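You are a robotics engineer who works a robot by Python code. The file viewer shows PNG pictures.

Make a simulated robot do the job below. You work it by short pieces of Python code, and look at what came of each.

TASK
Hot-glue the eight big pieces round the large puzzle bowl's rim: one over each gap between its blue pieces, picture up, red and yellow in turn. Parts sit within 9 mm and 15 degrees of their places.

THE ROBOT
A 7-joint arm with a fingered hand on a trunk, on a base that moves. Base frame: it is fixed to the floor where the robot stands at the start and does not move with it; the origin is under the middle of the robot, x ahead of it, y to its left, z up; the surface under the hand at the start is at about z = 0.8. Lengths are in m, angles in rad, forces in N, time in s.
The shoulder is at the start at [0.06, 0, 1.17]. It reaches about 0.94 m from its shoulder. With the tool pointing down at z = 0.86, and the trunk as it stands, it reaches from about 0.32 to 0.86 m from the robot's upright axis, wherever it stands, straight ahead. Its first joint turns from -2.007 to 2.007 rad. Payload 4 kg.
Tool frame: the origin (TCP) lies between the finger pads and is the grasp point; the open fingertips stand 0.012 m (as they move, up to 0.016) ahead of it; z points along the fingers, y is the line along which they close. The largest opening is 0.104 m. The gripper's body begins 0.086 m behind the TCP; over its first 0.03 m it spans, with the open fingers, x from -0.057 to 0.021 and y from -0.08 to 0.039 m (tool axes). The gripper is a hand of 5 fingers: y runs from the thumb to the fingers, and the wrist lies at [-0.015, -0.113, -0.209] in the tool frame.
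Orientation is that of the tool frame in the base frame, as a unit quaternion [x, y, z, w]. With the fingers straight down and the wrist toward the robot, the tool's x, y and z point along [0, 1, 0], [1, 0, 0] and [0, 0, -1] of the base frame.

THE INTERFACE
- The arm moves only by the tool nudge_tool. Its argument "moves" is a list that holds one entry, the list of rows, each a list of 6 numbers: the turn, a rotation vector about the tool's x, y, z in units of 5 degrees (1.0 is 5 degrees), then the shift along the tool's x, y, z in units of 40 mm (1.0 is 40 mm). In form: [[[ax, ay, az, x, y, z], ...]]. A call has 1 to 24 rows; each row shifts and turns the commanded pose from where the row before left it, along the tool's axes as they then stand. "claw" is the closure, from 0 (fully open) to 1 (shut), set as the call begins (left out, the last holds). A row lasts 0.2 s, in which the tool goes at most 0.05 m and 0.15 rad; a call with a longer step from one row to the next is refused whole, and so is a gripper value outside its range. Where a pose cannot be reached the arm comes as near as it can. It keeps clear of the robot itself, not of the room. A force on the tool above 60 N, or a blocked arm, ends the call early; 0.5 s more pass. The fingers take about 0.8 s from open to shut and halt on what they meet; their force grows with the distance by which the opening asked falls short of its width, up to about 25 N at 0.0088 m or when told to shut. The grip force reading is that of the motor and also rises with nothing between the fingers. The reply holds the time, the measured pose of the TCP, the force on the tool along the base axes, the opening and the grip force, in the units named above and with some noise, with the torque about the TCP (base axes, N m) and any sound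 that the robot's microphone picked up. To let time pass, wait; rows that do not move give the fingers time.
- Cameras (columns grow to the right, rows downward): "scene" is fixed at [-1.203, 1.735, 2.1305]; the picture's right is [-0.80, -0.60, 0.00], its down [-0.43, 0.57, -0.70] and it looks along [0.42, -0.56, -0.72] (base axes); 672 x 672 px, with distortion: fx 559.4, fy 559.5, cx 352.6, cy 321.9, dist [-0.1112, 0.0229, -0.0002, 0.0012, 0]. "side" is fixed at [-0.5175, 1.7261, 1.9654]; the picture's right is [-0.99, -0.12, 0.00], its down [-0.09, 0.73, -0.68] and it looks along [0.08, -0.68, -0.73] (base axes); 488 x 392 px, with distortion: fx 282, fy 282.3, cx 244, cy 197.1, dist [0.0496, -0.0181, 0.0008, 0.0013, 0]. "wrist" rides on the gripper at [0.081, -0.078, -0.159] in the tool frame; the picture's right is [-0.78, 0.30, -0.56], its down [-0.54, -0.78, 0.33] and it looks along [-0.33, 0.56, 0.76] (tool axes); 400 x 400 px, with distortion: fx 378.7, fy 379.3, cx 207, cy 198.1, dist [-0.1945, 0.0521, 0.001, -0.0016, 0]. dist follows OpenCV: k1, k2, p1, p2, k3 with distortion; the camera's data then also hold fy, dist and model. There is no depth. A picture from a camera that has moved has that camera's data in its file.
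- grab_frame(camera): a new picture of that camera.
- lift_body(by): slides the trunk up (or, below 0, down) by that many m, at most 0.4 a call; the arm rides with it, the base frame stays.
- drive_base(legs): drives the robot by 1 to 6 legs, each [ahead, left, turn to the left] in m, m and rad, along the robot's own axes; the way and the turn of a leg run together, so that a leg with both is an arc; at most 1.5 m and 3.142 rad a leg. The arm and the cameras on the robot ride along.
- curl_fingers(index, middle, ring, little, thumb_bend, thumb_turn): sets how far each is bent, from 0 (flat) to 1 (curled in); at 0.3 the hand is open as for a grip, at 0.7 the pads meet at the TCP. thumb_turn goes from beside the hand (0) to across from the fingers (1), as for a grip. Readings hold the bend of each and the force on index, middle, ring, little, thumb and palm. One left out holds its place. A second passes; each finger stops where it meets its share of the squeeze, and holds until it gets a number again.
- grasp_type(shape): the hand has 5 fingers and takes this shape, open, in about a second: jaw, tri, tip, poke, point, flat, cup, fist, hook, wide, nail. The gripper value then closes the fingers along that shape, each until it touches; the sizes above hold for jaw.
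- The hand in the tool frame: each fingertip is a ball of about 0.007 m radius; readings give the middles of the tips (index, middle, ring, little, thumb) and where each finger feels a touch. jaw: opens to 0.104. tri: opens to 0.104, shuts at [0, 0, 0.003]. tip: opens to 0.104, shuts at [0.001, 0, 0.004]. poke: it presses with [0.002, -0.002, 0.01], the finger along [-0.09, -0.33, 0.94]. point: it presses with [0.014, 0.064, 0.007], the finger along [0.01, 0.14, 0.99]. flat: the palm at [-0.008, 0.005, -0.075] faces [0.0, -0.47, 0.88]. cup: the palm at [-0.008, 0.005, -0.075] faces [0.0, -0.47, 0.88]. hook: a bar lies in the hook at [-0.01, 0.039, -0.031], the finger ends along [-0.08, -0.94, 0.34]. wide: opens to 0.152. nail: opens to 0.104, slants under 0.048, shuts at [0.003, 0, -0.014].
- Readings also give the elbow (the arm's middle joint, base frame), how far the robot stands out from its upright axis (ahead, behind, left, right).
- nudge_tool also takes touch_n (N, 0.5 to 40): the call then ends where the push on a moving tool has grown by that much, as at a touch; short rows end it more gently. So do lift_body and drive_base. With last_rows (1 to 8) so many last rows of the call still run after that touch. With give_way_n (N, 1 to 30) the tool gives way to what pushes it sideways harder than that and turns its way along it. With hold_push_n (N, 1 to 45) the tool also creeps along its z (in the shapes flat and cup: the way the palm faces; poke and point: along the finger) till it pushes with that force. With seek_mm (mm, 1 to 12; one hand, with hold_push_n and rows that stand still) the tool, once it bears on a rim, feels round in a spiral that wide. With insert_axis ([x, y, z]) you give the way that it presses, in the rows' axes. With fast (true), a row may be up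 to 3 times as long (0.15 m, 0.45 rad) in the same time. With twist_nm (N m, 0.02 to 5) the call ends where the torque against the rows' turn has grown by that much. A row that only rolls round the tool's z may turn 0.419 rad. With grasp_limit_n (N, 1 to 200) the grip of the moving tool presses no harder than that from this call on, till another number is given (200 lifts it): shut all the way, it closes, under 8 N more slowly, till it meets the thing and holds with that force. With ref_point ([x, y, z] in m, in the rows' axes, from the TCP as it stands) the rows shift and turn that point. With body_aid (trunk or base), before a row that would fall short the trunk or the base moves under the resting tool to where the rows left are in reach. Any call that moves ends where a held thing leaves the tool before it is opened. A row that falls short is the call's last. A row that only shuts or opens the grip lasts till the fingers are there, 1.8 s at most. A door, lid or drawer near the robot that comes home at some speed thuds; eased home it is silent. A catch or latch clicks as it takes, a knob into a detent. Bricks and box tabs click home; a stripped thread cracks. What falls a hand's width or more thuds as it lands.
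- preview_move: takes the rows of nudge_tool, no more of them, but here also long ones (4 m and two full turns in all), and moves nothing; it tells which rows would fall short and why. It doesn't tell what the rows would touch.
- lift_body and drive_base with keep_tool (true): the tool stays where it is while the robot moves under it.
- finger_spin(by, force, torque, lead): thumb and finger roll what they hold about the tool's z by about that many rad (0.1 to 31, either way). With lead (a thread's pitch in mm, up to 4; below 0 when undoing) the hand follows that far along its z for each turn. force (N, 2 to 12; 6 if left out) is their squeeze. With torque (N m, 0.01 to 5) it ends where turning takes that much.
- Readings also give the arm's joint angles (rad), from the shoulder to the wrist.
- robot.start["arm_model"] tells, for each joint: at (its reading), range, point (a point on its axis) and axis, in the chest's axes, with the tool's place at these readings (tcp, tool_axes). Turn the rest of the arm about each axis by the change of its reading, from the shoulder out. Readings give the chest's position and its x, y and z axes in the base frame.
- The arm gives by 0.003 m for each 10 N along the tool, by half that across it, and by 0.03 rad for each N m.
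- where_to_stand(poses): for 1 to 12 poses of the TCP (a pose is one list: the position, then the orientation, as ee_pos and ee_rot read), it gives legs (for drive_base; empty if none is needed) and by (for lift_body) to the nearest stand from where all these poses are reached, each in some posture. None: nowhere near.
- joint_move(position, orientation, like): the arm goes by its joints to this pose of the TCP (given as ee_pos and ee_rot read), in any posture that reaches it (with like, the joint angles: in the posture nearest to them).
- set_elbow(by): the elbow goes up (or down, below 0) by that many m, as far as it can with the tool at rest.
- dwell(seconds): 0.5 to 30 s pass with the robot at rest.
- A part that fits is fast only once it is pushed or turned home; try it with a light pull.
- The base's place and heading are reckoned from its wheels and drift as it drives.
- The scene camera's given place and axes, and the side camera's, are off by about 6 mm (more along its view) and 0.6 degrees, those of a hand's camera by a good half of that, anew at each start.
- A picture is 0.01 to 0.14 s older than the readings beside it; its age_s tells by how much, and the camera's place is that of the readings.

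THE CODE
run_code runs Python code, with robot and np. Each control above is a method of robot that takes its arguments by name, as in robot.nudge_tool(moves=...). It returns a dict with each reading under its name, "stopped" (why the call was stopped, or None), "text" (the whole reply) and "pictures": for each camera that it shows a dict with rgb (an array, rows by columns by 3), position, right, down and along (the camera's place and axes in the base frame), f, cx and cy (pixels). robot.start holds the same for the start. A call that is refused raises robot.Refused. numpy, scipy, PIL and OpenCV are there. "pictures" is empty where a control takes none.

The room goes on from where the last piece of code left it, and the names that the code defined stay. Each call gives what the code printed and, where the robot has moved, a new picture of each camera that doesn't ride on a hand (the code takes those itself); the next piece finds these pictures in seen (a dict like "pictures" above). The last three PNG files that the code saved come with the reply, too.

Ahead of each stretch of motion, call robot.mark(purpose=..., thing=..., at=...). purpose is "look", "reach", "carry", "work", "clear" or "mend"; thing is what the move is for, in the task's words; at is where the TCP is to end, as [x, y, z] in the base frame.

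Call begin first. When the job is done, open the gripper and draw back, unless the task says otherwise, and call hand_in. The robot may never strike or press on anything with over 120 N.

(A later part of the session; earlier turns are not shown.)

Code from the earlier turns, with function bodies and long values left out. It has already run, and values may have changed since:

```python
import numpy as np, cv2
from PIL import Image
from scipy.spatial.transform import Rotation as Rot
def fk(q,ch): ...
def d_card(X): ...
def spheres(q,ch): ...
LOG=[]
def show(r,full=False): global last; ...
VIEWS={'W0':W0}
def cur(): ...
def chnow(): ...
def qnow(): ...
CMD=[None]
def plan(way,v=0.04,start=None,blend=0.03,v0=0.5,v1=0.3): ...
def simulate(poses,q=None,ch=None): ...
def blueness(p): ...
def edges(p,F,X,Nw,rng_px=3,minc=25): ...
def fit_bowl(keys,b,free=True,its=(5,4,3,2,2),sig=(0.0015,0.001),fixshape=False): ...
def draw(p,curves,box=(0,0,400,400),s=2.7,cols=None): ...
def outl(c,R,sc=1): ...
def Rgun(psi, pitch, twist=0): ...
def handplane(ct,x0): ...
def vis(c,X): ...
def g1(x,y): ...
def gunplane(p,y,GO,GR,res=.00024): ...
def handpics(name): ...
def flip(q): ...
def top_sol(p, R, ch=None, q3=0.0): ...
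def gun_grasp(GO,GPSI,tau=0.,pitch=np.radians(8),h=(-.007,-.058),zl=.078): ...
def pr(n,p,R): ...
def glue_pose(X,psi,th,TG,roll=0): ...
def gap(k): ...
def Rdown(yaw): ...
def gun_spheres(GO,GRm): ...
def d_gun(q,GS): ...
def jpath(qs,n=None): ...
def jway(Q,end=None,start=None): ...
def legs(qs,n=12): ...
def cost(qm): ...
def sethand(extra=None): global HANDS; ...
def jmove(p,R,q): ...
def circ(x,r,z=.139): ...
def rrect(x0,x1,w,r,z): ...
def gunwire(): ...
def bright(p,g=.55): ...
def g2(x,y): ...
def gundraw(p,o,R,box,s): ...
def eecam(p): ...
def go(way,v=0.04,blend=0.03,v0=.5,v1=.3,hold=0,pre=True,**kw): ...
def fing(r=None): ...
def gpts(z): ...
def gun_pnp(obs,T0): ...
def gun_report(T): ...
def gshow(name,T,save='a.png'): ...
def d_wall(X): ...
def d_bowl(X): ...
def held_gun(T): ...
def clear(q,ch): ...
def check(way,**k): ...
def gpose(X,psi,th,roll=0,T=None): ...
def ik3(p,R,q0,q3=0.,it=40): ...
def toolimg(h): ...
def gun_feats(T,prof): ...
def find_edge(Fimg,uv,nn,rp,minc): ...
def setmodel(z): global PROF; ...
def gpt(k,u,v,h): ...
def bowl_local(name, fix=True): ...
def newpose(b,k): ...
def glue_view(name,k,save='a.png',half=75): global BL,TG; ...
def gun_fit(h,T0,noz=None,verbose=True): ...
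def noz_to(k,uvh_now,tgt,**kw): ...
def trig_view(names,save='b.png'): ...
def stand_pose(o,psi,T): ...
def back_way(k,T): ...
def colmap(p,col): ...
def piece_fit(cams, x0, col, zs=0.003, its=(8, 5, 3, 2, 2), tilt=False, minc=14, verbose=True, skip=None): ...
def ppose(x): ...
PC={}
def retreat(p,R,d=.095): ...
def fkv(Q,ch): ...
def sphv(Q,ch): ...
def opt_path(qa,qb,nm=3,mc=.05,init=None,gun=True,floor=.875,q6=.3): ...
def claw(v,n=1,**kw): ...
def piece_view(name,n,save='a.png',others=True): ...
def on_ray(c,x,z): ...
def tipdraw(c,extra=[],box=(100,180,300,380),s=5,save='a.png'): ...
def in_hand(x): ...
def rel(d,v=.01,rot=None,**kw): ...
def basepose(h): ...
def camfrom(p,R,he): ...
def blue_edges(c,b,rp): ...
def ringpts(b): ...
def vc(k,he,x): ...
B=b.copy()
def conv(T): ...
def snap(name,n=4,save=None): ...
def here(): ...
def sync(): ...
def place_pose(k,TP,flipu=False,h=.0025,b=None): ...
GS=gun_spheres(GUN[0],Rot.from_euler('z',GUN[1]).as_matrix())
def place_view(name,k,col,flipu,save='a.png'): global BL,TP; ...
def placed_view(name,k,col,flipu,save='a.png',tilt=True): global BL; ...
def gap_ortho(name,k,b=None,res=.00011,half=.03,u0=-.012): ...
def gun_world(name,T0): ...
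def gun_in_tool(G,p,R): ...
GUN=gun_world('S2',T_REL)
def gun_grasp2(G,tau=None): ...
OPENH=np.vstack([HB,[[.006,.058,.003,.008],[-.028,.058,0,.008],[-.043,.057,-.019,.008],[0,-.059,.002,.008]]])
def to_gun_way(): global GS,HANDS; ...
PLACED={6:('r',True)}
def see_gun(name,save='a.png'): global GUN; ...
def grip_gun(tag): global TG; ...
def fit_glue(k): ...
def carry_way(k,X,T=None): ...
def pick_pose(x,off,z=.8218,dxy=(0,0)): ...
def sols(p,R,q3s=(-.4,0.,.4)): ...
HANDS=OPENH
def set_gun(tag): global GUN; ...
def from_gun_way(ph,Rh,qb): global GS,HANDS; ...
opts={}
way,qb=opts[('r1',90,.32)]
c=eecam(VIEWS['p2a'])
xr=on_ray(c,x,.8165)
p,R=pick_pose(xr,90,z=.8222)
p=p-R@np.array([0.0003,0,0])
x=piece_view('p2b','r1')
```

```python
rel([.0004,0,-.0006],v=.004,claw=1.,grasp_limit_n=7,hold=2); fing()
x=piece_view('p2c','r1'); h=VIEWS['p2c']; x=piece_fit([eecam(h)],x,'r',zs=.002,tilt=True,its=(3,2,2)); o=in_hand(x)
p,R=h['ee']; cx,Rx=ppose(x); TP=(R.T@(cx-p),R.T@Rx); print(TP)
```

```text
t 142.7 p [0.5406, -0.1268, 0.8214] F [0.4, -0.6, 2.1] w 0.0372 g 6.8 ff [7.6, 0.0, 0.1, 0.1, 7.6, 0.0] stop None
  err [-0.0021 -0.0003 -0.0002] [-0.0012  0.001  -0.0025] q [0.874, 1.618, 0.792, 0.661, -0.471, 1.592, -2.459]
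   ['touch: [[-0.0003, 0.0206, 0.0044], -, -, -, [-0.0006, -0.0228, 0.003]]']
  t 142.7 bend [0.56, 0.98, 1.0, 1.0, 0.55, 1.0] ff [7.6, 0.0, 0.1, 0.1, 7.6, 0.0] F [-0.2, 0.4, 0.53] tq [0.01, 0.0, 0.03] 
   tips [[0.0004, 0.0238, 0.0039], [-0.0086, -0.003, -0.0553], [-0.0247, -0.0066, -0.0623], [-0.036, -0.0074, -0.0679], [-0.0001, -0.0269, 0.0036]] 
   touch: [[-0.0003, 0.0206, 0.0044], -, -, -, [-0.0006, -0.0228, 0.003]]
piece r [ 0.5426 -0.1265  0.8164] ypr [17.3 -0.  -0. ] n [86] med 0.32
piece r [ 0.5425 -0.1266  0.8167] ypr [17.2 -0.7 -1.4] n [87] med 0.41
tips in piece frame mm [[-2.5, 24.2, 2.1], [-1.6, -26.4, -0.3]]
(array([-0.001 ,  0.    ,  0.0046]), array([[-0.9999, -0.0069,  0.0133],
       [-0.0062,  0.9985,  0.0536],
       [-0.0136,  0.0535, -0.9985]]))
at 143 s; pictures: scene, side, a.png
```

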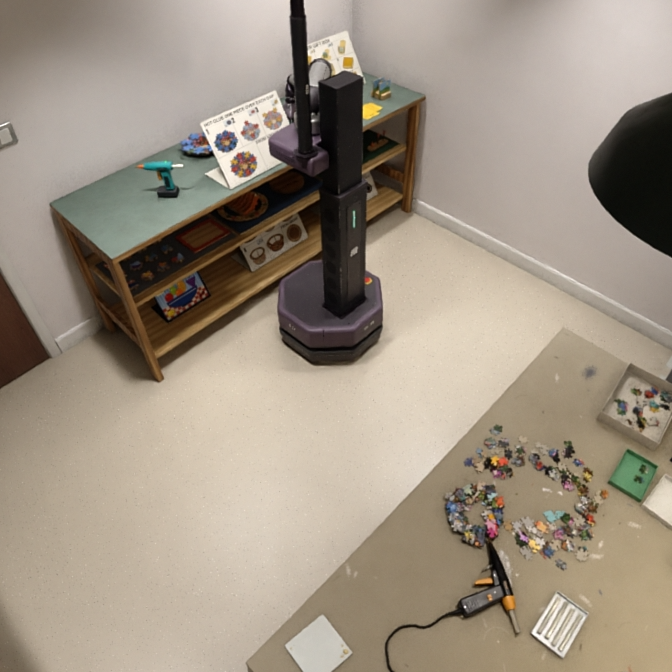

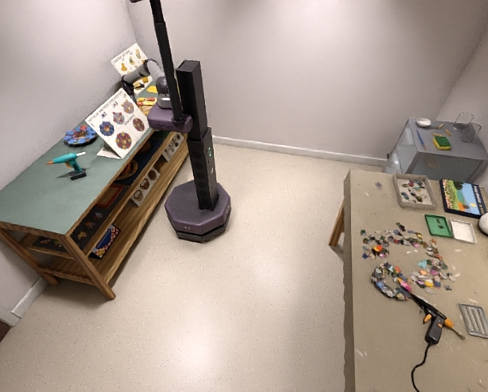

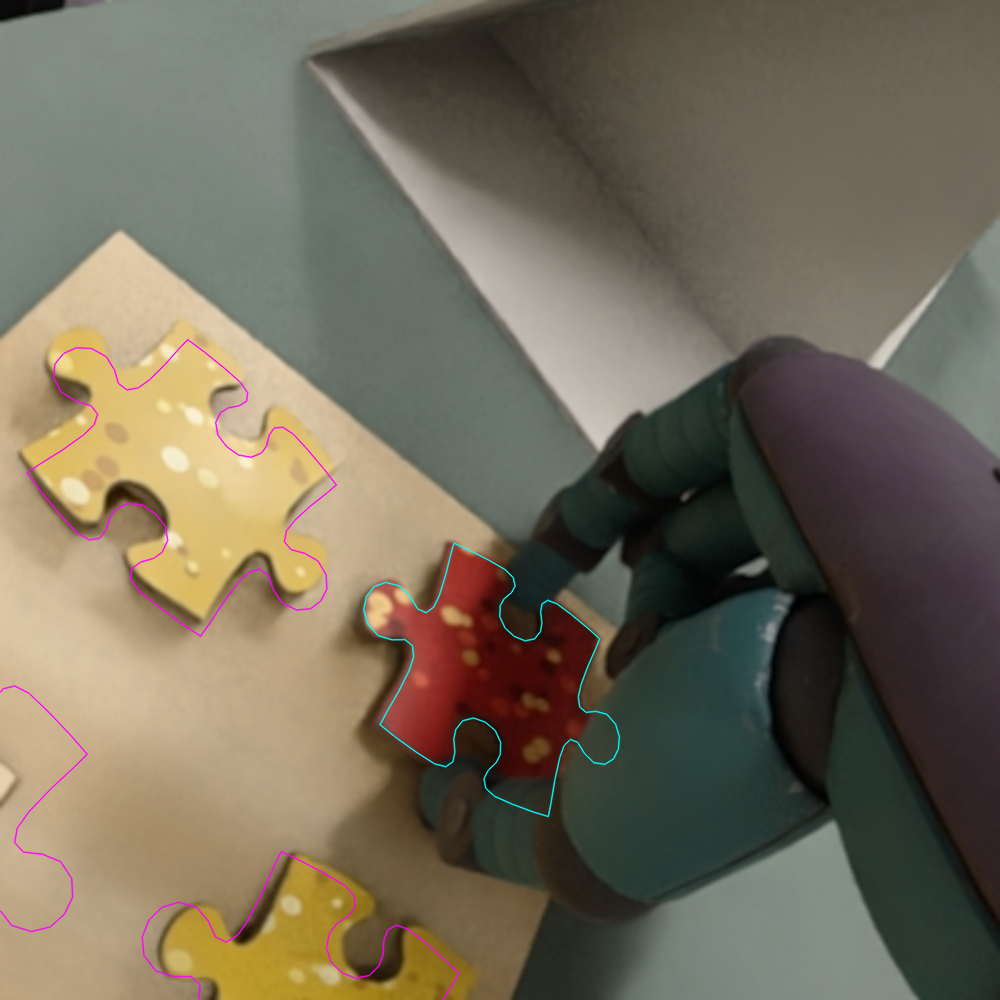

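```python
sync(); ch=chnow()
def held_piece(TP): return np.c_[np.array([[.028,0,0],[-.028,0,0],[.014,.017,0],[-.014,.017,0],[.014,-.017,0],[-.014,-.017,0]])@TP[1].T+TP[0],np.full(6,.007)]
def to_gap_way(k,flipu,qs,hov=.028,lift=.03):
    sethand(held_piece(TP)); p,R=CMD[0]; pp,Rp=place_pose(k,TP,flipu); w0=[(p+[0,0,lift],R)]
    qa=simulate(plan(w0)[1])[-1,5:]; pe=(pp+[0,0,hov+.025],Rp); qb=ik3(*pe,qs,qs[2])[0]; print('qb',qb.round(2))
    Q=opt_path(qa,qb,gun=False,q6=-9,floor=.87,nm=2,mc=.05)
    return w0+jway(Q,pe,start=w0[0])+[(pp+[0,0,hov],Rp)]
pp,Rp=place_pose(2,TP,True); print(pp,np.degrees(np.arctan2(Rp[1,1],Rp[0,1])))
for q in sols(pp,Rp,(-.4,0,.4,.8)): print(q.round(2),np.round(clear(q,ch),3))
way=to_gap_way(2,True,[0,1.2,.4,1.0,0,.3,-.5]); s,ps,o=check(way,v=.049,blend=.02,v0=.3,v1=.25); print(o[::2].round(3))
```

```text
[0.7858 0.2957 0.845 ] 12.703670263476782
[-0.45  1.29 -0.4   1.23  1.86  0.31 -1.62] [ 0.01   0.096  0.03  -0.01 ]
[-0.45  1.29 -0.4   1.23 -1.28 -0.31  1.52] [ 0.01   0.096  0.03  -0.01 ]
[-0.21  1.24  0.    1.23  1.85  0.09 -1.93] [ 0.016  0.095  0.03  -0.01 ]
[-0.21  1.24  0.    1.23 -1.29 -0.09  1.21] [ 0.016  0.095  0.03  -0.01 ]
[ 0.02  1.29  0.4   1.23 -1.81  0.14  1.39] [ 0.015  0.095  0.03  -0.01 ]
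[ 0.02  1.29  0.4   1.23  1.33 -0.14 -1.75] [ 0.016  0.095  0.03  -0.01 ]
[ 0.23  1.43  0.8   1.23 -1.9   0.38  1.13] [ 0.009  0.096  0.03  -0.01 ]
[ 0.23  1.43  0.8   1.23  1.24 -0.38 -2.01] [ 0.009  0.096  0.03  -0.01 ]
qb [ 0.03  1.16  0.4   1.29 -1.4   0.15  1.02]
opt: card 0.046 wall 0.124 low 0.839 gun 1.000 len 0.54 [[0.54, -0.13, 0.85], [0.6, -0.09, 0.92], [0.64, -0.03, 0.96], [0.68, 0.04, 0.96], [0.72, 0.11, 0.94], [0.75, 0.18, 0.91], [0.77, 0.24, 0.9], [0.79, 0.3, 0.9]]
17 rows; ikerr 0.0001 clear card/wall/table/bowl [0.0315 0.1237 0.028  0.0181] q [-0.12  1.18  0.16  1.27 -0.29  0.01  0.09] maxdq [0.11 0.07 0.1  0.06 0.05 0.16 0.21] q2max 1.57
[[ 0.     0.069  0.249  0.028  0.26   0.886  1.574  0.798  0.702 -0.464  1.597 -2.433]
 [ 0.     0.06   0.222  0.08   0.234  0.839  1.433  0.801  0.82  -0.425  1.491 -2.128]
 [ 0.     0.049  0.2    0.122  0.197  0.758  1.293  0.781  0.94  -0.392  1.334 -1.755]
 [ 0.     0.066  0.184  0.142  0.155  0.653  1.183  0.728  1.054 -0.385  1.142 -1.385]
 [ 0.     0.063  0.159  0.133  0.106  0.508  1.11   0.63   1.165 -0.411  0.891 -1.002]
 [ 0.     0.051  0.141  0.11   0.07   0.312  1.073  0.481  1.264 -0.447  0.584 -0.593]
 [ 0.     0.055  0.131  0.09   0.05   0.085  1.074  0.293  1.316 -0.431  0.28  -0.204]
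 [ 0.     0.052  0.124  0.084  0.044 -0.08   1.11   0.174  1.304 -0.329  0.083  0.039]
 [ 0.     0.031  0.124  0.058  0.018 -0.119  1.182  0.157  1.267 -0.291  0.01   0.087]]
at 143 s; pictures: none, as the robot has not moved
```

```python
for dz in (0,.03,.06,.1,.15):
    c2=(ch[0]+[0,0,dz],ch[1])
    q=top_sol(pp,Rp,c2,0.1); S=spheres(q,c2); d=d_card(S[:,:3])-S[:,3]; i=d.argmin(); print(dz,q.round(2),i,S[i].round(3),d[i].round(3))
print(fk(q,c2)[2].round(3))
for n in ['L1','L2','L3']:
    r=VIEWS[n]['rd']; c3=(np.array(r['chest position']),np.array(r['chest axes']).T); print(n,np.round(clear(np.array(r['joint angles']),c3),3))
```

```text
0 [-0.15  1.24  0.1   1.23  2.19  0.04 -2.36] 18 [0.62  0.241 1.11  0.047] 0.016
0.03 [-0.16  1.32  0.1   1.19  2.54  0.06 -2.71] 18 [0.621 0.242 1.111 0.047] 0.018
0.06 [-0.16  1.39  0.1   1.13  2.66  0.08 -2.84] 18 [0.622 0.242 1.112 0.047] 0.02
0.1 [-0.16  1.5   0.1   1.04  2.7   0.09 -2.89] 18 [0.624 0.242 1.113 0.047] 0.021
0.15 [-0.16  1.64  0.1   0.9   2.65  0.1  -2.84] 18 [0.624 0.242 1.113 0.047] 0.021
[[0.123 0.195 1.259]
 [0.123 0.195 1.359]
 [0.227 0.2   1.352]
 [0.472 0.213 1.335]
 [0.534 0.225 1.243]
 [0.668 0.251 1.048]
 [0.712 0.262 0.994]]
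L1 [0.069 0.067 0.067 0.027]
L2 [ 0.05   0.067  0.039 -0.001]
L3 [ 0.05   0.068  0.039 -0.001]
at 143 s; pictures: none, as the robot has not moved
```

```python
def level_TP(TP,roll=-1.8):
    # piece taken as level in a tool rolled by 'roll' about its x; keeps the measured yaw
    Rt=Rdown(0)@Rot.from_euler('x',np.radians(roll)).as_matrix(); a=Rt@TP[1][:,0]
    return TP[0],Rt.T@Rot.from_euler('z',np.arctan2(a[1],a[0])).as_matrix()
TP=level_TP(TP,-.8)
way=to_gap_way(2,True,[0,1.2,.2,1.0,0,.1,0],hov=.026); s,ps,o=check(way,v=.049,blend=.02,v0=.3,v1=.25)
robot.mark(purpose='carry',thing='red piece',at=way[-1][0].round(3).tolist())
go(way,v=.049,blend=.02,v0=.3,v1=.25); sync(); fing()
cc,Rk2,cx,Rx=place_view('l2a',2,'r',True); print(np.round(clear(qnow(),chnow()),3))
```

```text
qb [-0.1   1.14  0.2   1.26 -0.5   0.11  0.27]
opt: card 0.049 wall 0.117 low 0.839 gun 1.000 len 0.53 [[0.54, -0.13, 0.85], [0.6, -0.09, 0.89], [0.66, -0.03, 0.92], [0.7, 0.03, 0.93], [0.73, 0.1, 0.92], [0.75, 0.17, 0.9], [0.77, 0.23, 0.89], [0.79, 0.3, 0.9]]
16 rows; ikerr 0.0001 clear card/wall/table/bowl [0.038  0.1173 0.0278 0.0171] q [-0.14  1.19  0.14  1.23 -0.26  0.07  0.06] maxdq [0.13 0.04 0.12 0.09 0.04 0.17 0.22] q2max 1.58
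t 147.2 p [0.7851, 0.2974, 0.8705] F [-0.4, 0.0, 0.1] w 0.0356 g 7.0 ff [7.7, 0.1, 0.1, 0.1, 7.4, 0.0] stop None
  err [-0.0008  0.0016 -0.0005] [-0.0019  0.0024  0.0063] q [-0.133, 1.189, 0.147, 1.239, -0.269, 0.07, 0.066]
   ['touch: [[0.0008, 0.0207, 0.0034], -, -, -, [-0.0016, -0.022, 0.0037]]']
  t 147.2 bend [0.56, 1.0, 1.0, 1.0, 0.56, 1.0] ff [7.7, 0.1, 0.1, 0.1, 7.4, 0.0] F [-0.4, 0.0, 0.1] tq [0.01, 0.03, 0.01] 
   tips [[0.0004, 0.0238, 0.0039], [-0.009, -0.0028, -0.0592], [-0.0256, -0.0044, -0.0663], [-0.0368, -0.0046, -0.07], [-0.0009, -0.027, 0.0028]] 
   touch: [[0.0008, 0.0207, 0.0034], -, -, -, [-0.0016, -0.022, 0.0037]]
bowl local d(mm) [-0.2 -0.  -0.7] dphi -0.39 n 220 med 0.36
piece r [0.7848 0.2963 0.8646] ypr [-76.9  -1.4  -2.6] n [86] med 0.37
piece in gap frame (u,v,h) mm [ 1.7  1.5 27.4] ypr [ 1.2 -1.4 -2.6] TP [-1.3 -0.3  4.6]
[0.038 0.122 0.056 0.016]
at 147 s; pictures: scene, side, a.png
```

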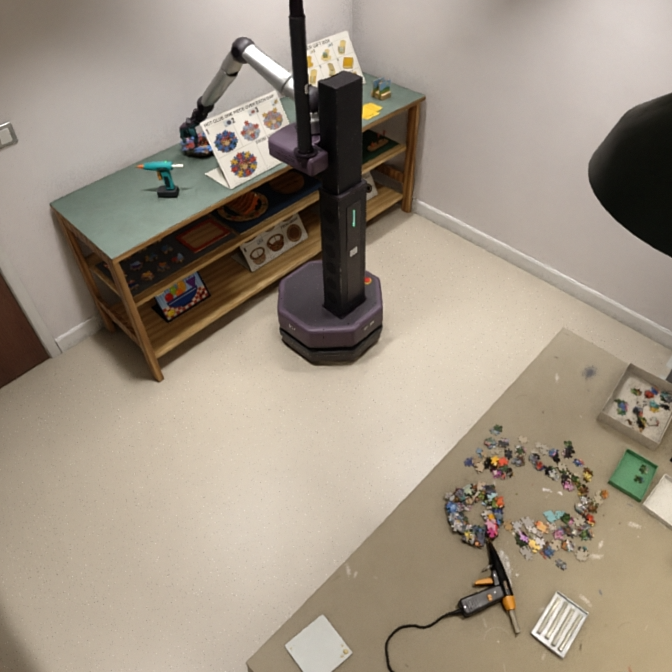

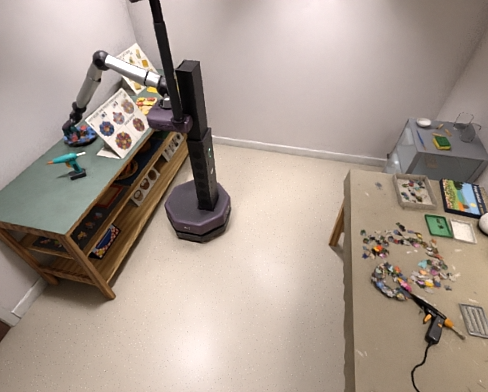

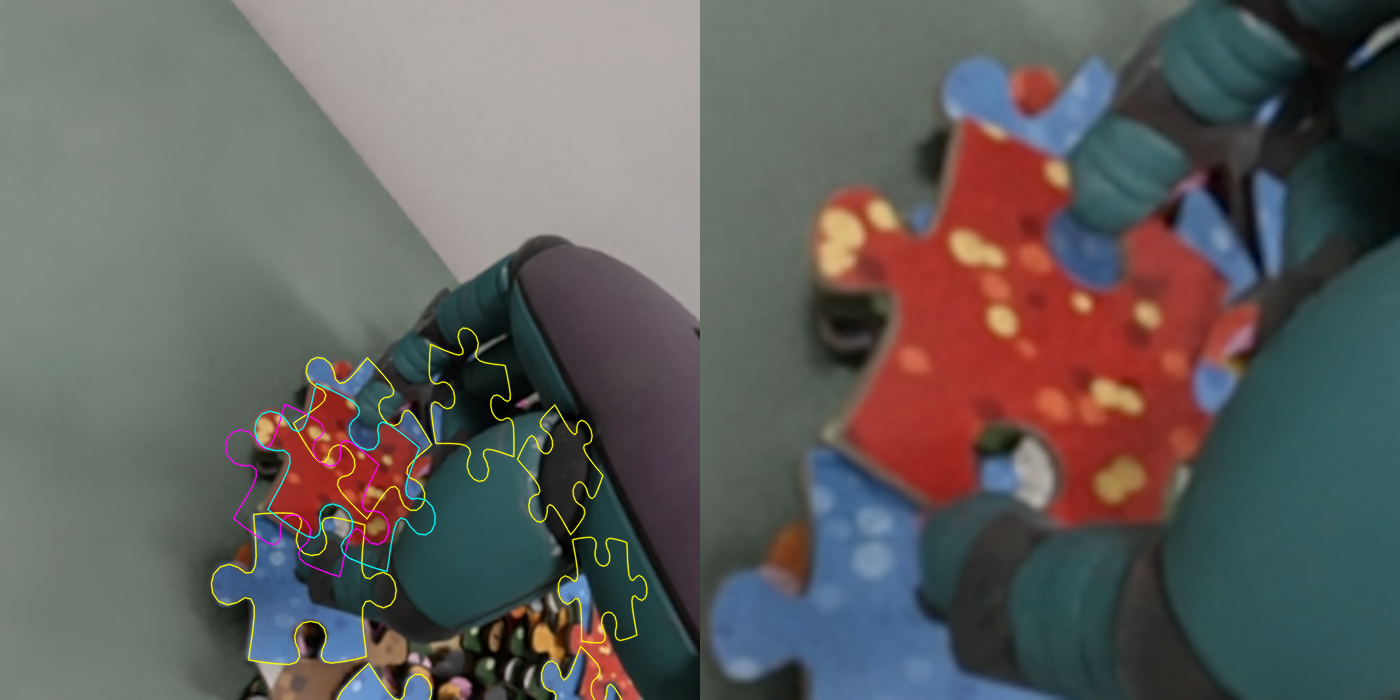

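```python
def drop_piece(cc,Rk2,cx,Rx,z=.8513):
    p,R=CMD[0]; dy=Rot.from_matrix(Rk2.T@Rx).as_euler('ZYX')[0]; Rz=Rot.from_euler('z',-dy).as_matrix()
    pn=cc+Rz@(p-cx); pn[2]=z
    robot.mark(purpose='carry',thing='piece onto the glue',at=pn.round(3).tolist())
    go([(pn+[0,0,.008],Rz@R),(pn,Rz@R)],v=.011,blend=.004,v0=.8,v1=.35)
    go([(pn,Rz@R)],claw=.52,hold=1) if False else show(robot.nudge_tool(moves=[[[0.]*6]*2],claw=.52))
drop_piece(cc,Rk2,cx,Rx); fing()
x=placed_view('l2b',2,'r',True)
for r in LOG:
    if r.get('clock') and 84<r['clock']<95: print(r['clock'],r.get('ee_pos'),r.get('contact_force'),r.get('mean force'),r['finger forces'],r['grip_width'],r['fingertips'][0],r['fingertips'][4])
```

```text
t 148.4 p [0.7869, 0.2959, 0.8516] F [-0.2, 0.5, 0.3] w 0.0356 g 7.0 ff [7.8, 0.1, 0.0, 0.0, 7.5, 0.0] stop None
  err [ 0.0003 -0.0004  0.0003] [-0.0034  0.001   0.0026] q [-0.152, 1.229, 0.12, 1.213, -0.257, 0.052, 0.084]
   ['touch: [[-0.0004, 0.022, 0.0037], -, -, -, [-0.0012, -0.023, 0.0028]]']
t 150.1 p [0.7868, 0.2955, 0.8518] F [0.1, 0.7, -0.4] w 0.0499 g 0.0 ff [0.0, 0.0, 0.1, 0.1, 0.0, 0.1] stop None
  t 150.1 bend [0.5, 0.93, 0.95, 0.97, 0.51, 1.0] ff [0.0, 0.0, 0.1, 0.1, 0.0, 0.1] F [-0.12, 0.04, -0.08] tq [-0.02, -0.01, 0.02] 
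   tips [[-0.0004, 0.0314, 0.0043], [-0.0091, -0.004, -0.0464], [-0.0246, -0.0059, -0.0561], [-0.0359, -0.0081, -0.0636], [0.0001, -0.035, 0.0037]]
bowl local d(mm) [-0.1 -0.9  0.2] dphi -0.47 n 172 med 0.42
piece r [0.786  0.2945 0.8403] ypr [-78.   -0.1  -1.1] n [94] med 0.28
piece in gap frame (u,v,h) mm [0.6 0.7 2.2] ypr [ 0.1 -0.1 -1.1]
85.0 [0.8205, 0.1287, 0.8514] [0.1, -0.7, 0.2] None [7.1, 0.0, 0.0, 0.0, 7.9, 0.0] 0.0371 [-0.0006, 0.0256, 0.0042] [0.0012, -0.0265, 0.003]
86.7 [0.8212, 0.1284, 0.8523] [0.2, 0.6, 1.5] None [0.0, 0.0, 0.1, 0.0, 1.8, 0.0] 0.0535 [-0.0002, 0.0319, 0.004] [0.0001, -0.0357, 0.0032]
87.4 [0.8217, 0.1283, 0.8565] [-1.0, -0.7, -0.4] None [0.1, 0.0, 0.0, 0.0, 0.0, 0.0] 0.0505 [-0.0002, 0.0319, 0.004] [-0.0002, -0.033, 0.0033]
88.9 [0.8194, 0.1426, 0.857] [-1.1, -0.5, -0.2] None [0.2, 0.0, 0.1, 0.1, 0.0, 0.0] 0.0106 [0.0013, 0.0131, 0.0045] [-0.0002, -0.014, 0.0034]
90.1 [0.8196, 0.1402, 0.8545] [-0.7, -0.1, 0.4] None [0.0, 0.0, 0.1, 0.1, 0.4, 0.0] 0.0114 [0.0013, 0.0131, 0.0045] [-0.0002, -0.014, 0.0034]
91.6 [0.8182, 0.1406, 0.8543] [0.3, 0.0, -0.2] [-0.11, 0.0, 0.4] [0.1, 0.0, 0.0, 0.0, 0.1, 0.1] 0.0114 [0.0013, 0.0131, 0.0045] [-0.0002, -0.014, 0.0034]
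92.9 [0.8184, 0.1404, 0.854] [0.1, 0.2, 1.0] [-0.54, -0.2, 1.46] [0.1, 0.0, 0.0, 0.1, 2.0, 0.0] 0.0114 [0.0013, 0.0131, 0.0045] [-0.0002, -0.014, 0.0034]
94.0 [0.8137, 0.1478, 0.8929] [0.4, 0.2, -0.1] None [0.0, 0.1, 0.0, 0.1, 0.0, 0.0] 0.0114 [0.0013, 0.0131, 0.0045] [-0.0002, -0.014, 0.0034]
94.9 [0.8141, 0.1477, 0.8933] [0.5, 0.9, 0.9] None [0.0, 0.1, 0.0, 0.0, 0.0, 0.1] 0.0959 [0.0066, 0.055, 0.0044] [0.0005, -0.0573, 0.0019]
at 150 s; pictures: scene, side, a.png
```

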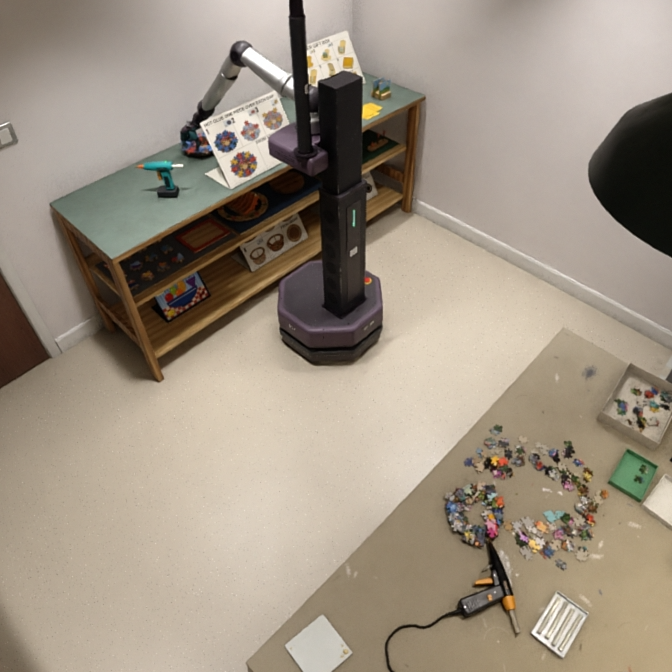

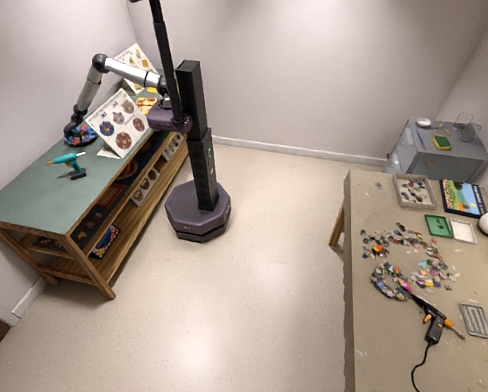

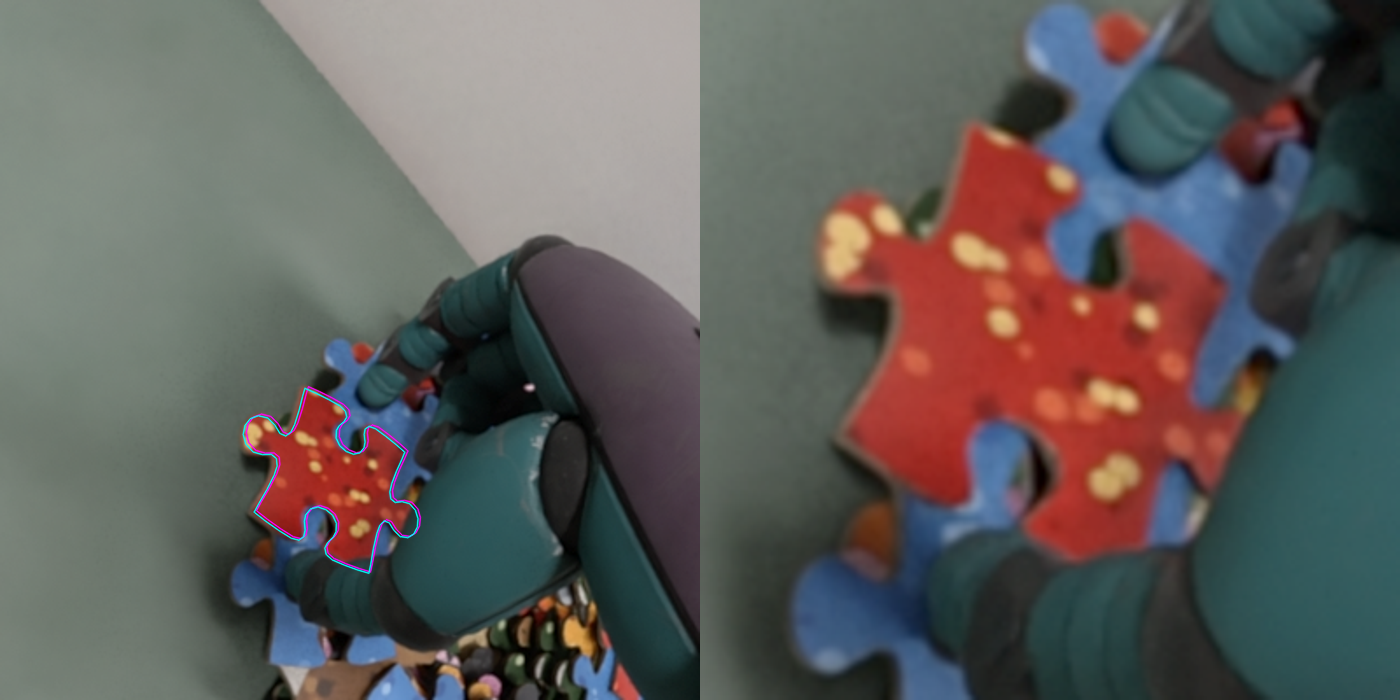

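```python
def press_piece(k,z=.8534,u=-.011,hold=4):
    p,R=CMD[0]; cc,Rk=newpose(B,k); pp=cc+Rk@[u,0,0]; pp[2]=z
    robot.mark(purpose='work',thing='press the piece into the glue',at=pp.round(3).tolist())
    go([(np.r_[p[:2],z+.0048],R)],v=.008,v0=1,v1=1)
    go([(pp+[0,0,.0048],R),(pp+[0,0,.002],R),(pp,R)],v=.006,blend=.002,v0=.8,v1=.25,claw=.88,hold=hold); fing()
press_piece(2)
x=placed_view('l2c',2,'r',True)
```

```text
t 150.8 p [0.785, 0.2967, 0.8588] F [0.6, -0.5, 0.0] w 0.0499 g 0.1 ff [0.0, 0.0, 0.0, 0.1, 0.0, 0.0] stop None
  err [-0.0016  0.0004  0.0006] [-0.0034  0.001   0.0026] q [-0.15, 1.215, 0.122, 1.222, -0.257, 0.059, 0.082]
t 152.6 p [0.7868, 0.285, 0.8544] F [0.1, 0.2, -0.2] w 0.0114 g 0.1 ff [0.0, 0.0, 0.1, 0.0, 0.0, 0.0] stop None
  err [-0.0018  0.0008  0.001 ] [-0.0034  0.001   0.0026] q [-0.115, 1.227, 0.147, 1.21, -0.269, 0.061, 0.059]
  t 152.6 bend [0.65, 0.93, 0.95, 0.96, 0.66, 1.0] ff [0.0, 0.0, 0.1, 0.0, 0.0, 0.0] F [-0.08, 0.28, -0.29] tq [0.0, 0.01, -0.02] 
   tips [[0.001, 0.0129, 0.004], [-0.0091, -0.004, -0.0464], [-0.0244, -0.0069, -0.0551], [-0.0367, -0.0089, -0.0623], [-0.0006, -0.0139, 0.0035]]
bowl local d(mm) [-1.3 -0.3 -0. ] dphi -0.37 n 248 med 0.43
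piece r [0.7848 0.2951 0.8399] ypr [-78.2  -1.   -1.1] n [83] med 0.30
piece in gap frame (u,v,h) mm [0.5 0.5 2. ] ypr [-0.2 -1.  -1.1]
at 153 s; pictures: scene, side, a.png
```

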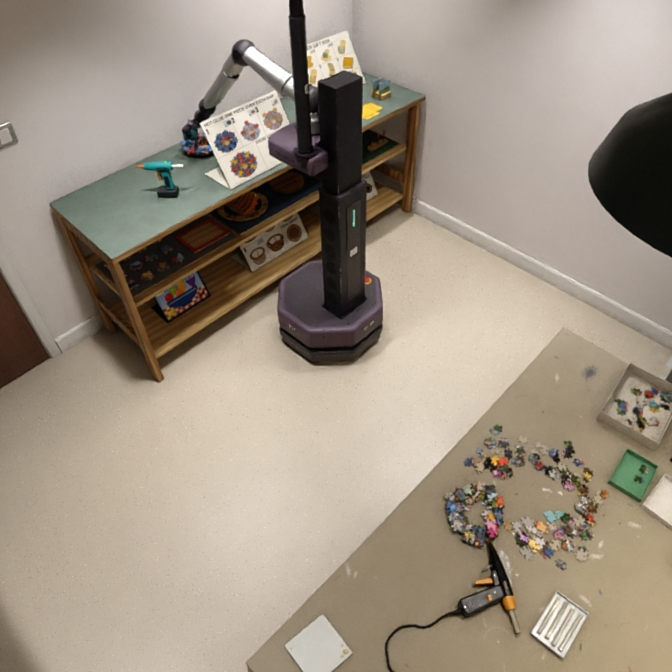

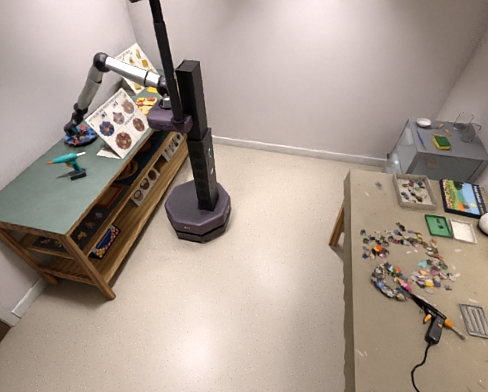

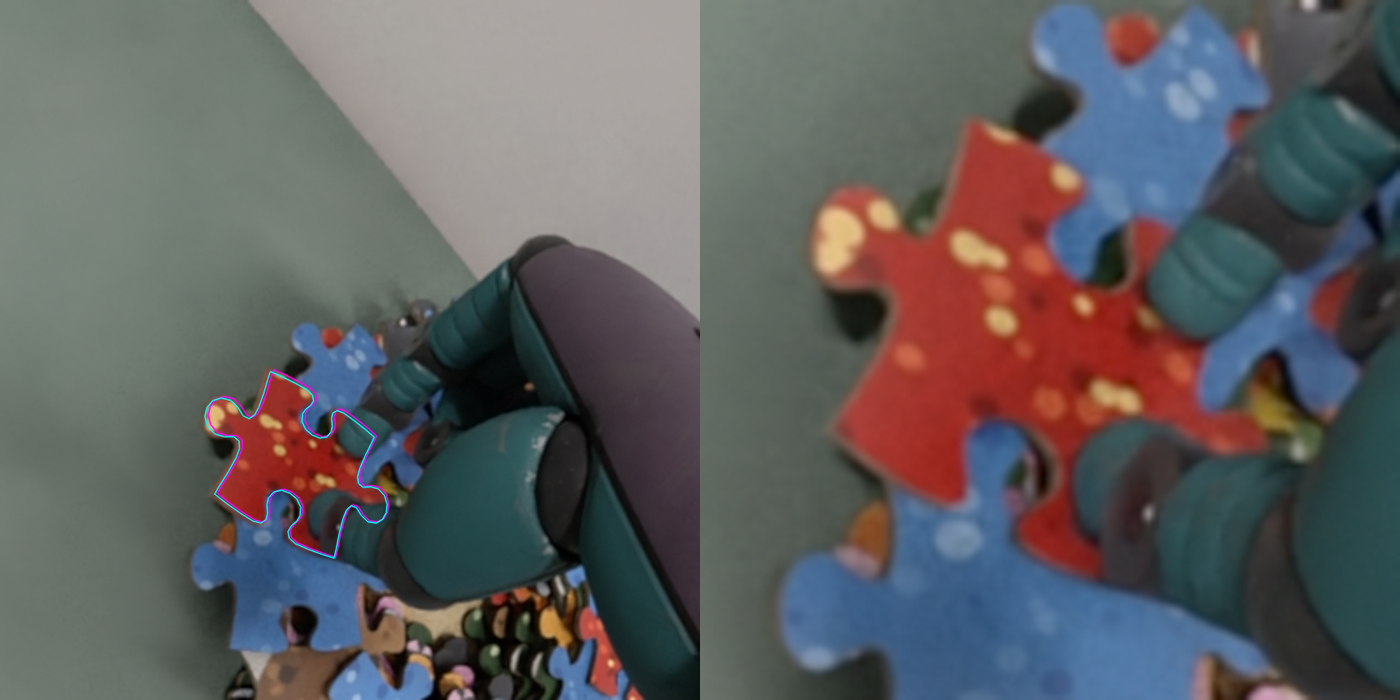

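```python
rel([0,0,-.0014],v=.004,hold=5); fing()
x=placed_view('l2d',2,'r',True)
```

```text
t 153.9 p [0.7888, 0.2848, 0.8537] F [0.7, -0.1, 1.9] w 0.0115 g 0.0 ff [0.4, 0.0, 0.1, 0.1, 1.9, 0.0] stop None
  err [0.0002 0.0006 0.0017] [-0.0006  0.0013  0.0026] q [-0.113, 1.23, 0.147, 1.208, -0.271, 0.061, 0.059]
   ['touch: [[0.0037, 0.0147, 0.0133], -, -, -, [0.0045, -0.0178, 0.0122]]']
  t 153.9 bend [0.64, 0.93, 0.95, 0.96, 0.66, 1.0] ff [0.4, 0.0, 0.1, 0.1, 1.9, 0.0] F [0.01, 0.13, 1.27] tq [0.03, 0.03, -0.01] 
   tips [[0.001, 0.0129, 0.004], [-0.0091, -0.004, -0.0464], [-0.0244, -0.0069, -0.0551], [-0.0367, -0.0089, -0.0623], [-0.0006, -0.0139, 0.0035]] 
   touch: [[0.0037, 0.0147, 0.0133], -, -, -, [0.0045, -0.0178, 0.0122]]
bowl local d(mm) [-0. -0.  0.] dphi -0.37 n 248 med 0.45
piece r [0.7859 0.2953 0.8403] ypr [-78.   -0.6  -1.5] n [85] med 0.33
piece in gap frame (u,v,h) mm [0.5 0.7 2.4] ypr [ 0.  -0.6 -1.5]
at 154 s; pictures: scene, side, a.png
```

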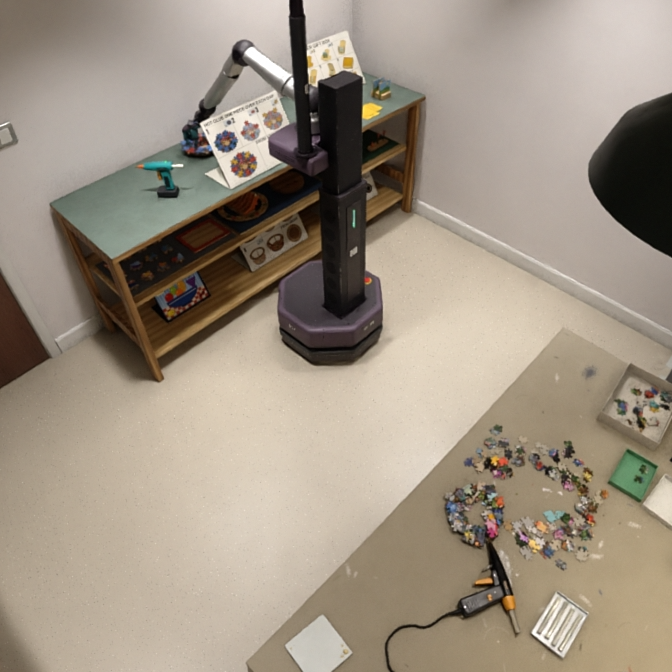

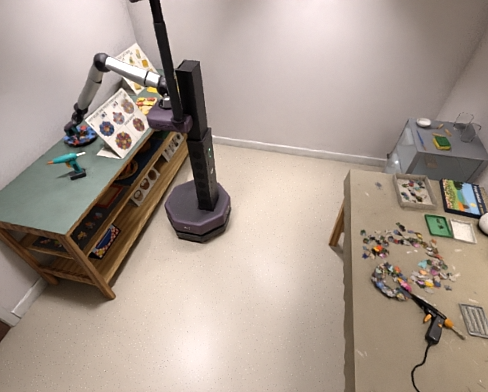

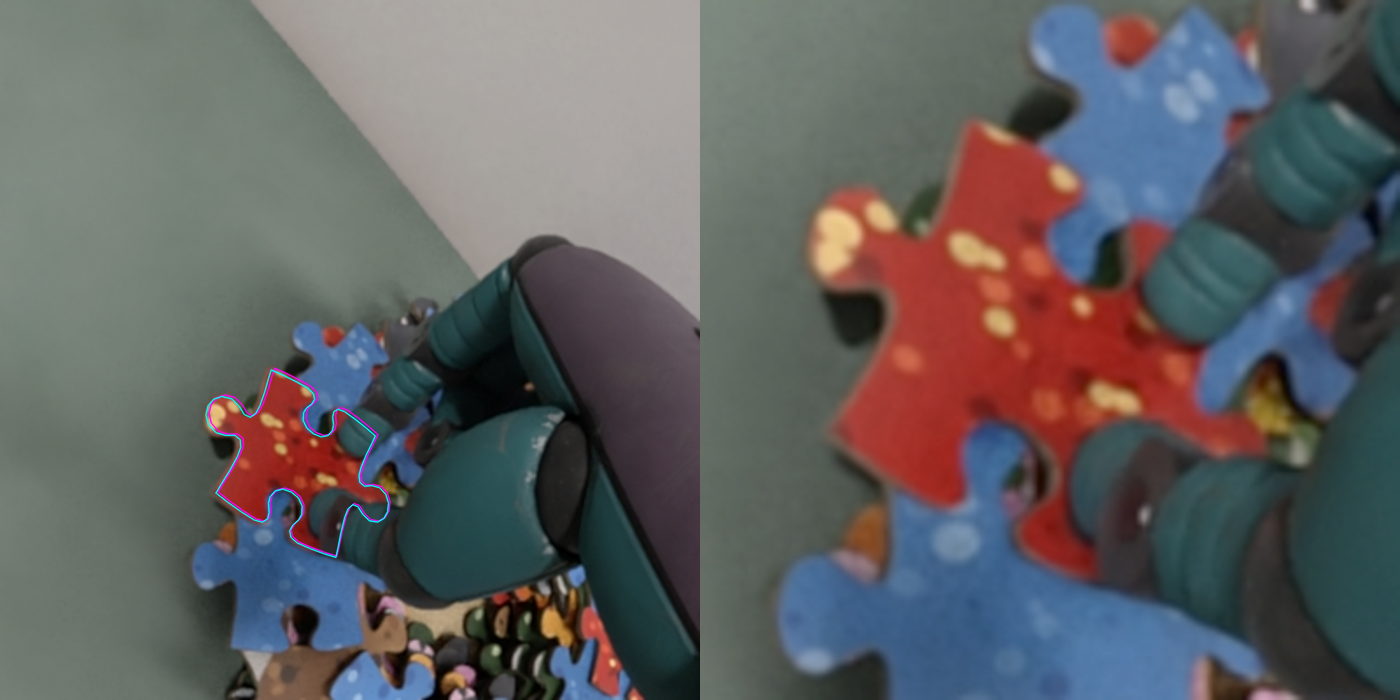

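```python
PLACED[2]=('r',True); sync(); sethand()
p,R=CMD[0]; cc,Rk=newpose(B,6); pk=cc+Rk@[.0275,0,0]-R@np.array([0,-.0178,0]); pk[2]=.8575
way=[(p+[0,0,.016],R),(pk+[0,0,.012],R),(pk,R)]; check(way,v=.035,blend=.01)
robot.mark(purpose='reach',thing='first red piece, to check its bond',at=pk.round(3).tolist())
go(way,v=.035,blend=.01,v1=.2); x6=placed_view('t6a',6,'r',True)
p,R=cur(); print('thumb nail',Rk.T@(p+R@[0,-.0178,.0125]-ppose(x6)[0]))
```

```text
8 rows; ikerr 0.0 clear card/wall/table/bowl [0.0441 0.038  0.0436 0.0037] q [ 0.31  1.45  0.55  0.82 -0.4   0.37 -0.38] maxdq [0.09 0.04 0.07 0.07 0.03 0.06 0.08] q2max 1.45
t 156.2 p [0.8452, 0.1049, 0.8558] F [0.1, 0.9, 0.2] w 0.0115 g 0.1 ff [0.1, 0.1, 0.0, 0.0, 0.0, 0.1] stop None
  err [-0.0004 -0.0017 -0.0017] [ 0.0007 -0.0011 -0.0005] q [0.311, 1.443, 0.545, 0.826, -0.379, 0.365, -0.389]
bowl local d(mm) [ 0.1 -1.2 -0.5] dphi -0.32 n 433 med 0.44
piece r [0.8221 0.1288 0.8399] ypr [102.7   0.    1.6] n [121] med 0.41
piece in gap frame (u,v,h) mm [-0.3  0.2  2.4] ypr [0.6 0.  1.6]
thumb nail [ 0.0282 -0.0002  0.0033]
at 156 s; pictures: scene, side, a.png
```

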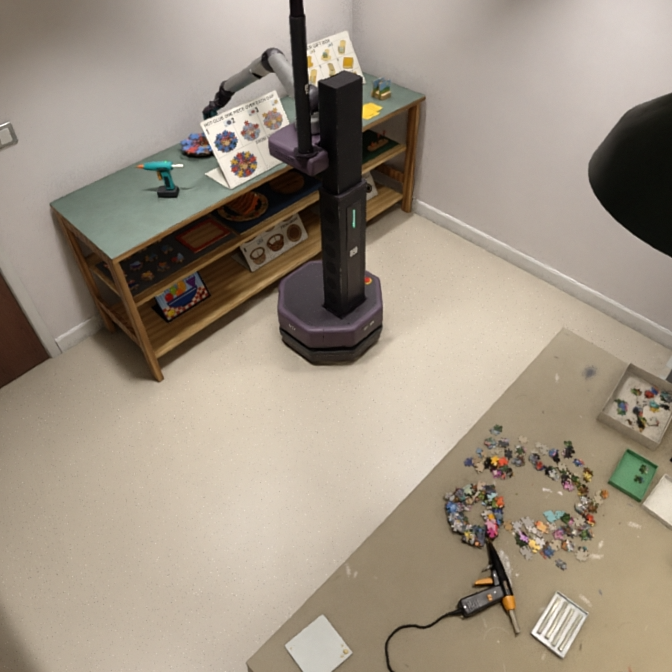

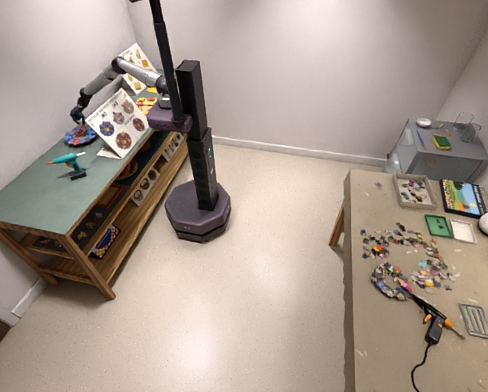

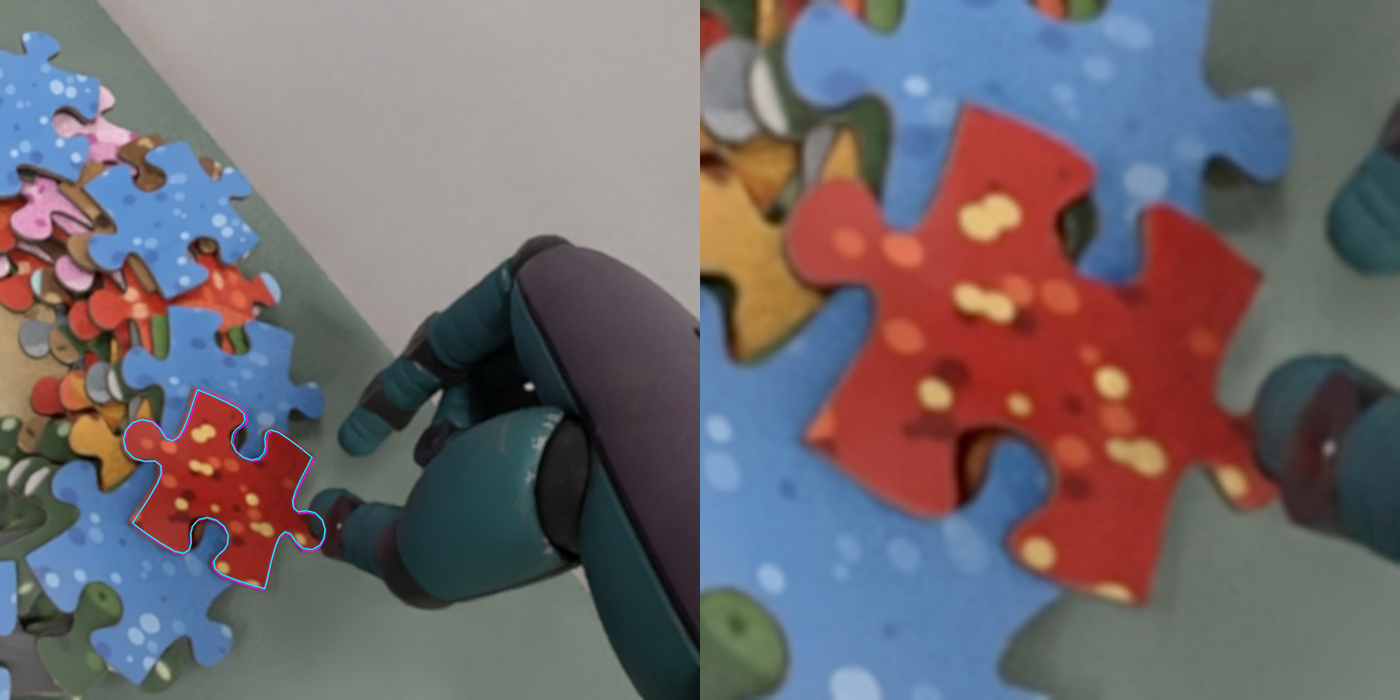

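```python
robot.mark(purpose='work',thing='check the bond of the first red piece',at=(cur()[0]-[0,0,.0046]).round(3).tolist())
rel([0,0,-.0046],v=.003,hold=3); fing()
x6b=placed_view('t6b',6,'r',True)
a,b=[bright(VIEWS[n],.8)['rgb'] for n in('t6a','t6b')]
Image.fromarray(np.hstack([draw(bright(VIEWS[n],.8),[],(20,170,240,390),3.2) for n in ('t6a','t6b')])).save('b.png')
```

```text
t 158.0 p [0.8448, 0.1064, 0.852] F [-0.4, -0.4, 0.5] w 0.0115 g 0.0 ff [0.0, 0.0, 0.1, 0.1, 0.2, 0.0] stop None
  err [-0.0008 -0.0002 -0.0009] [ 0.0007 -0.0011 -0.0005] q [0.307, 1.452, 0.543, 0.819, -0.379, 0.361, -0.391]
  t 158.0 bend [0.64, 0.93, 0.95, 0.96, 0.66, 1.0] ff [0.0, 0.0, 0.1, 0.1, 0.2, 0.0] F [-0.37, -0.06, -0.07] tq [0.01, -0.02, -0.02] 
   tips [[0.001, 0.0129, 0.004], [-0.0091, -0.004, -0.0464], [-0.0244, -0.0069, -0.0551], [-0.0367, -0.0089, -0.0623], [-0.0006, -0.0139, 0.0035]]
bowl local d(mm) [-0.8 -0.5 -0.1] dphi -0.33 n 435 med 0.43
piece r [0.8225 0.1278 0.8417] ypr [102.8 -12.9   0.4] n [116] med 0.31
piece in gap frame (u,v,h) mm [1.6 1.  4. ] ypr [  0.8 -12.9   0.4]
at 158 s; pictures: scene, side, a.png, b.png
```

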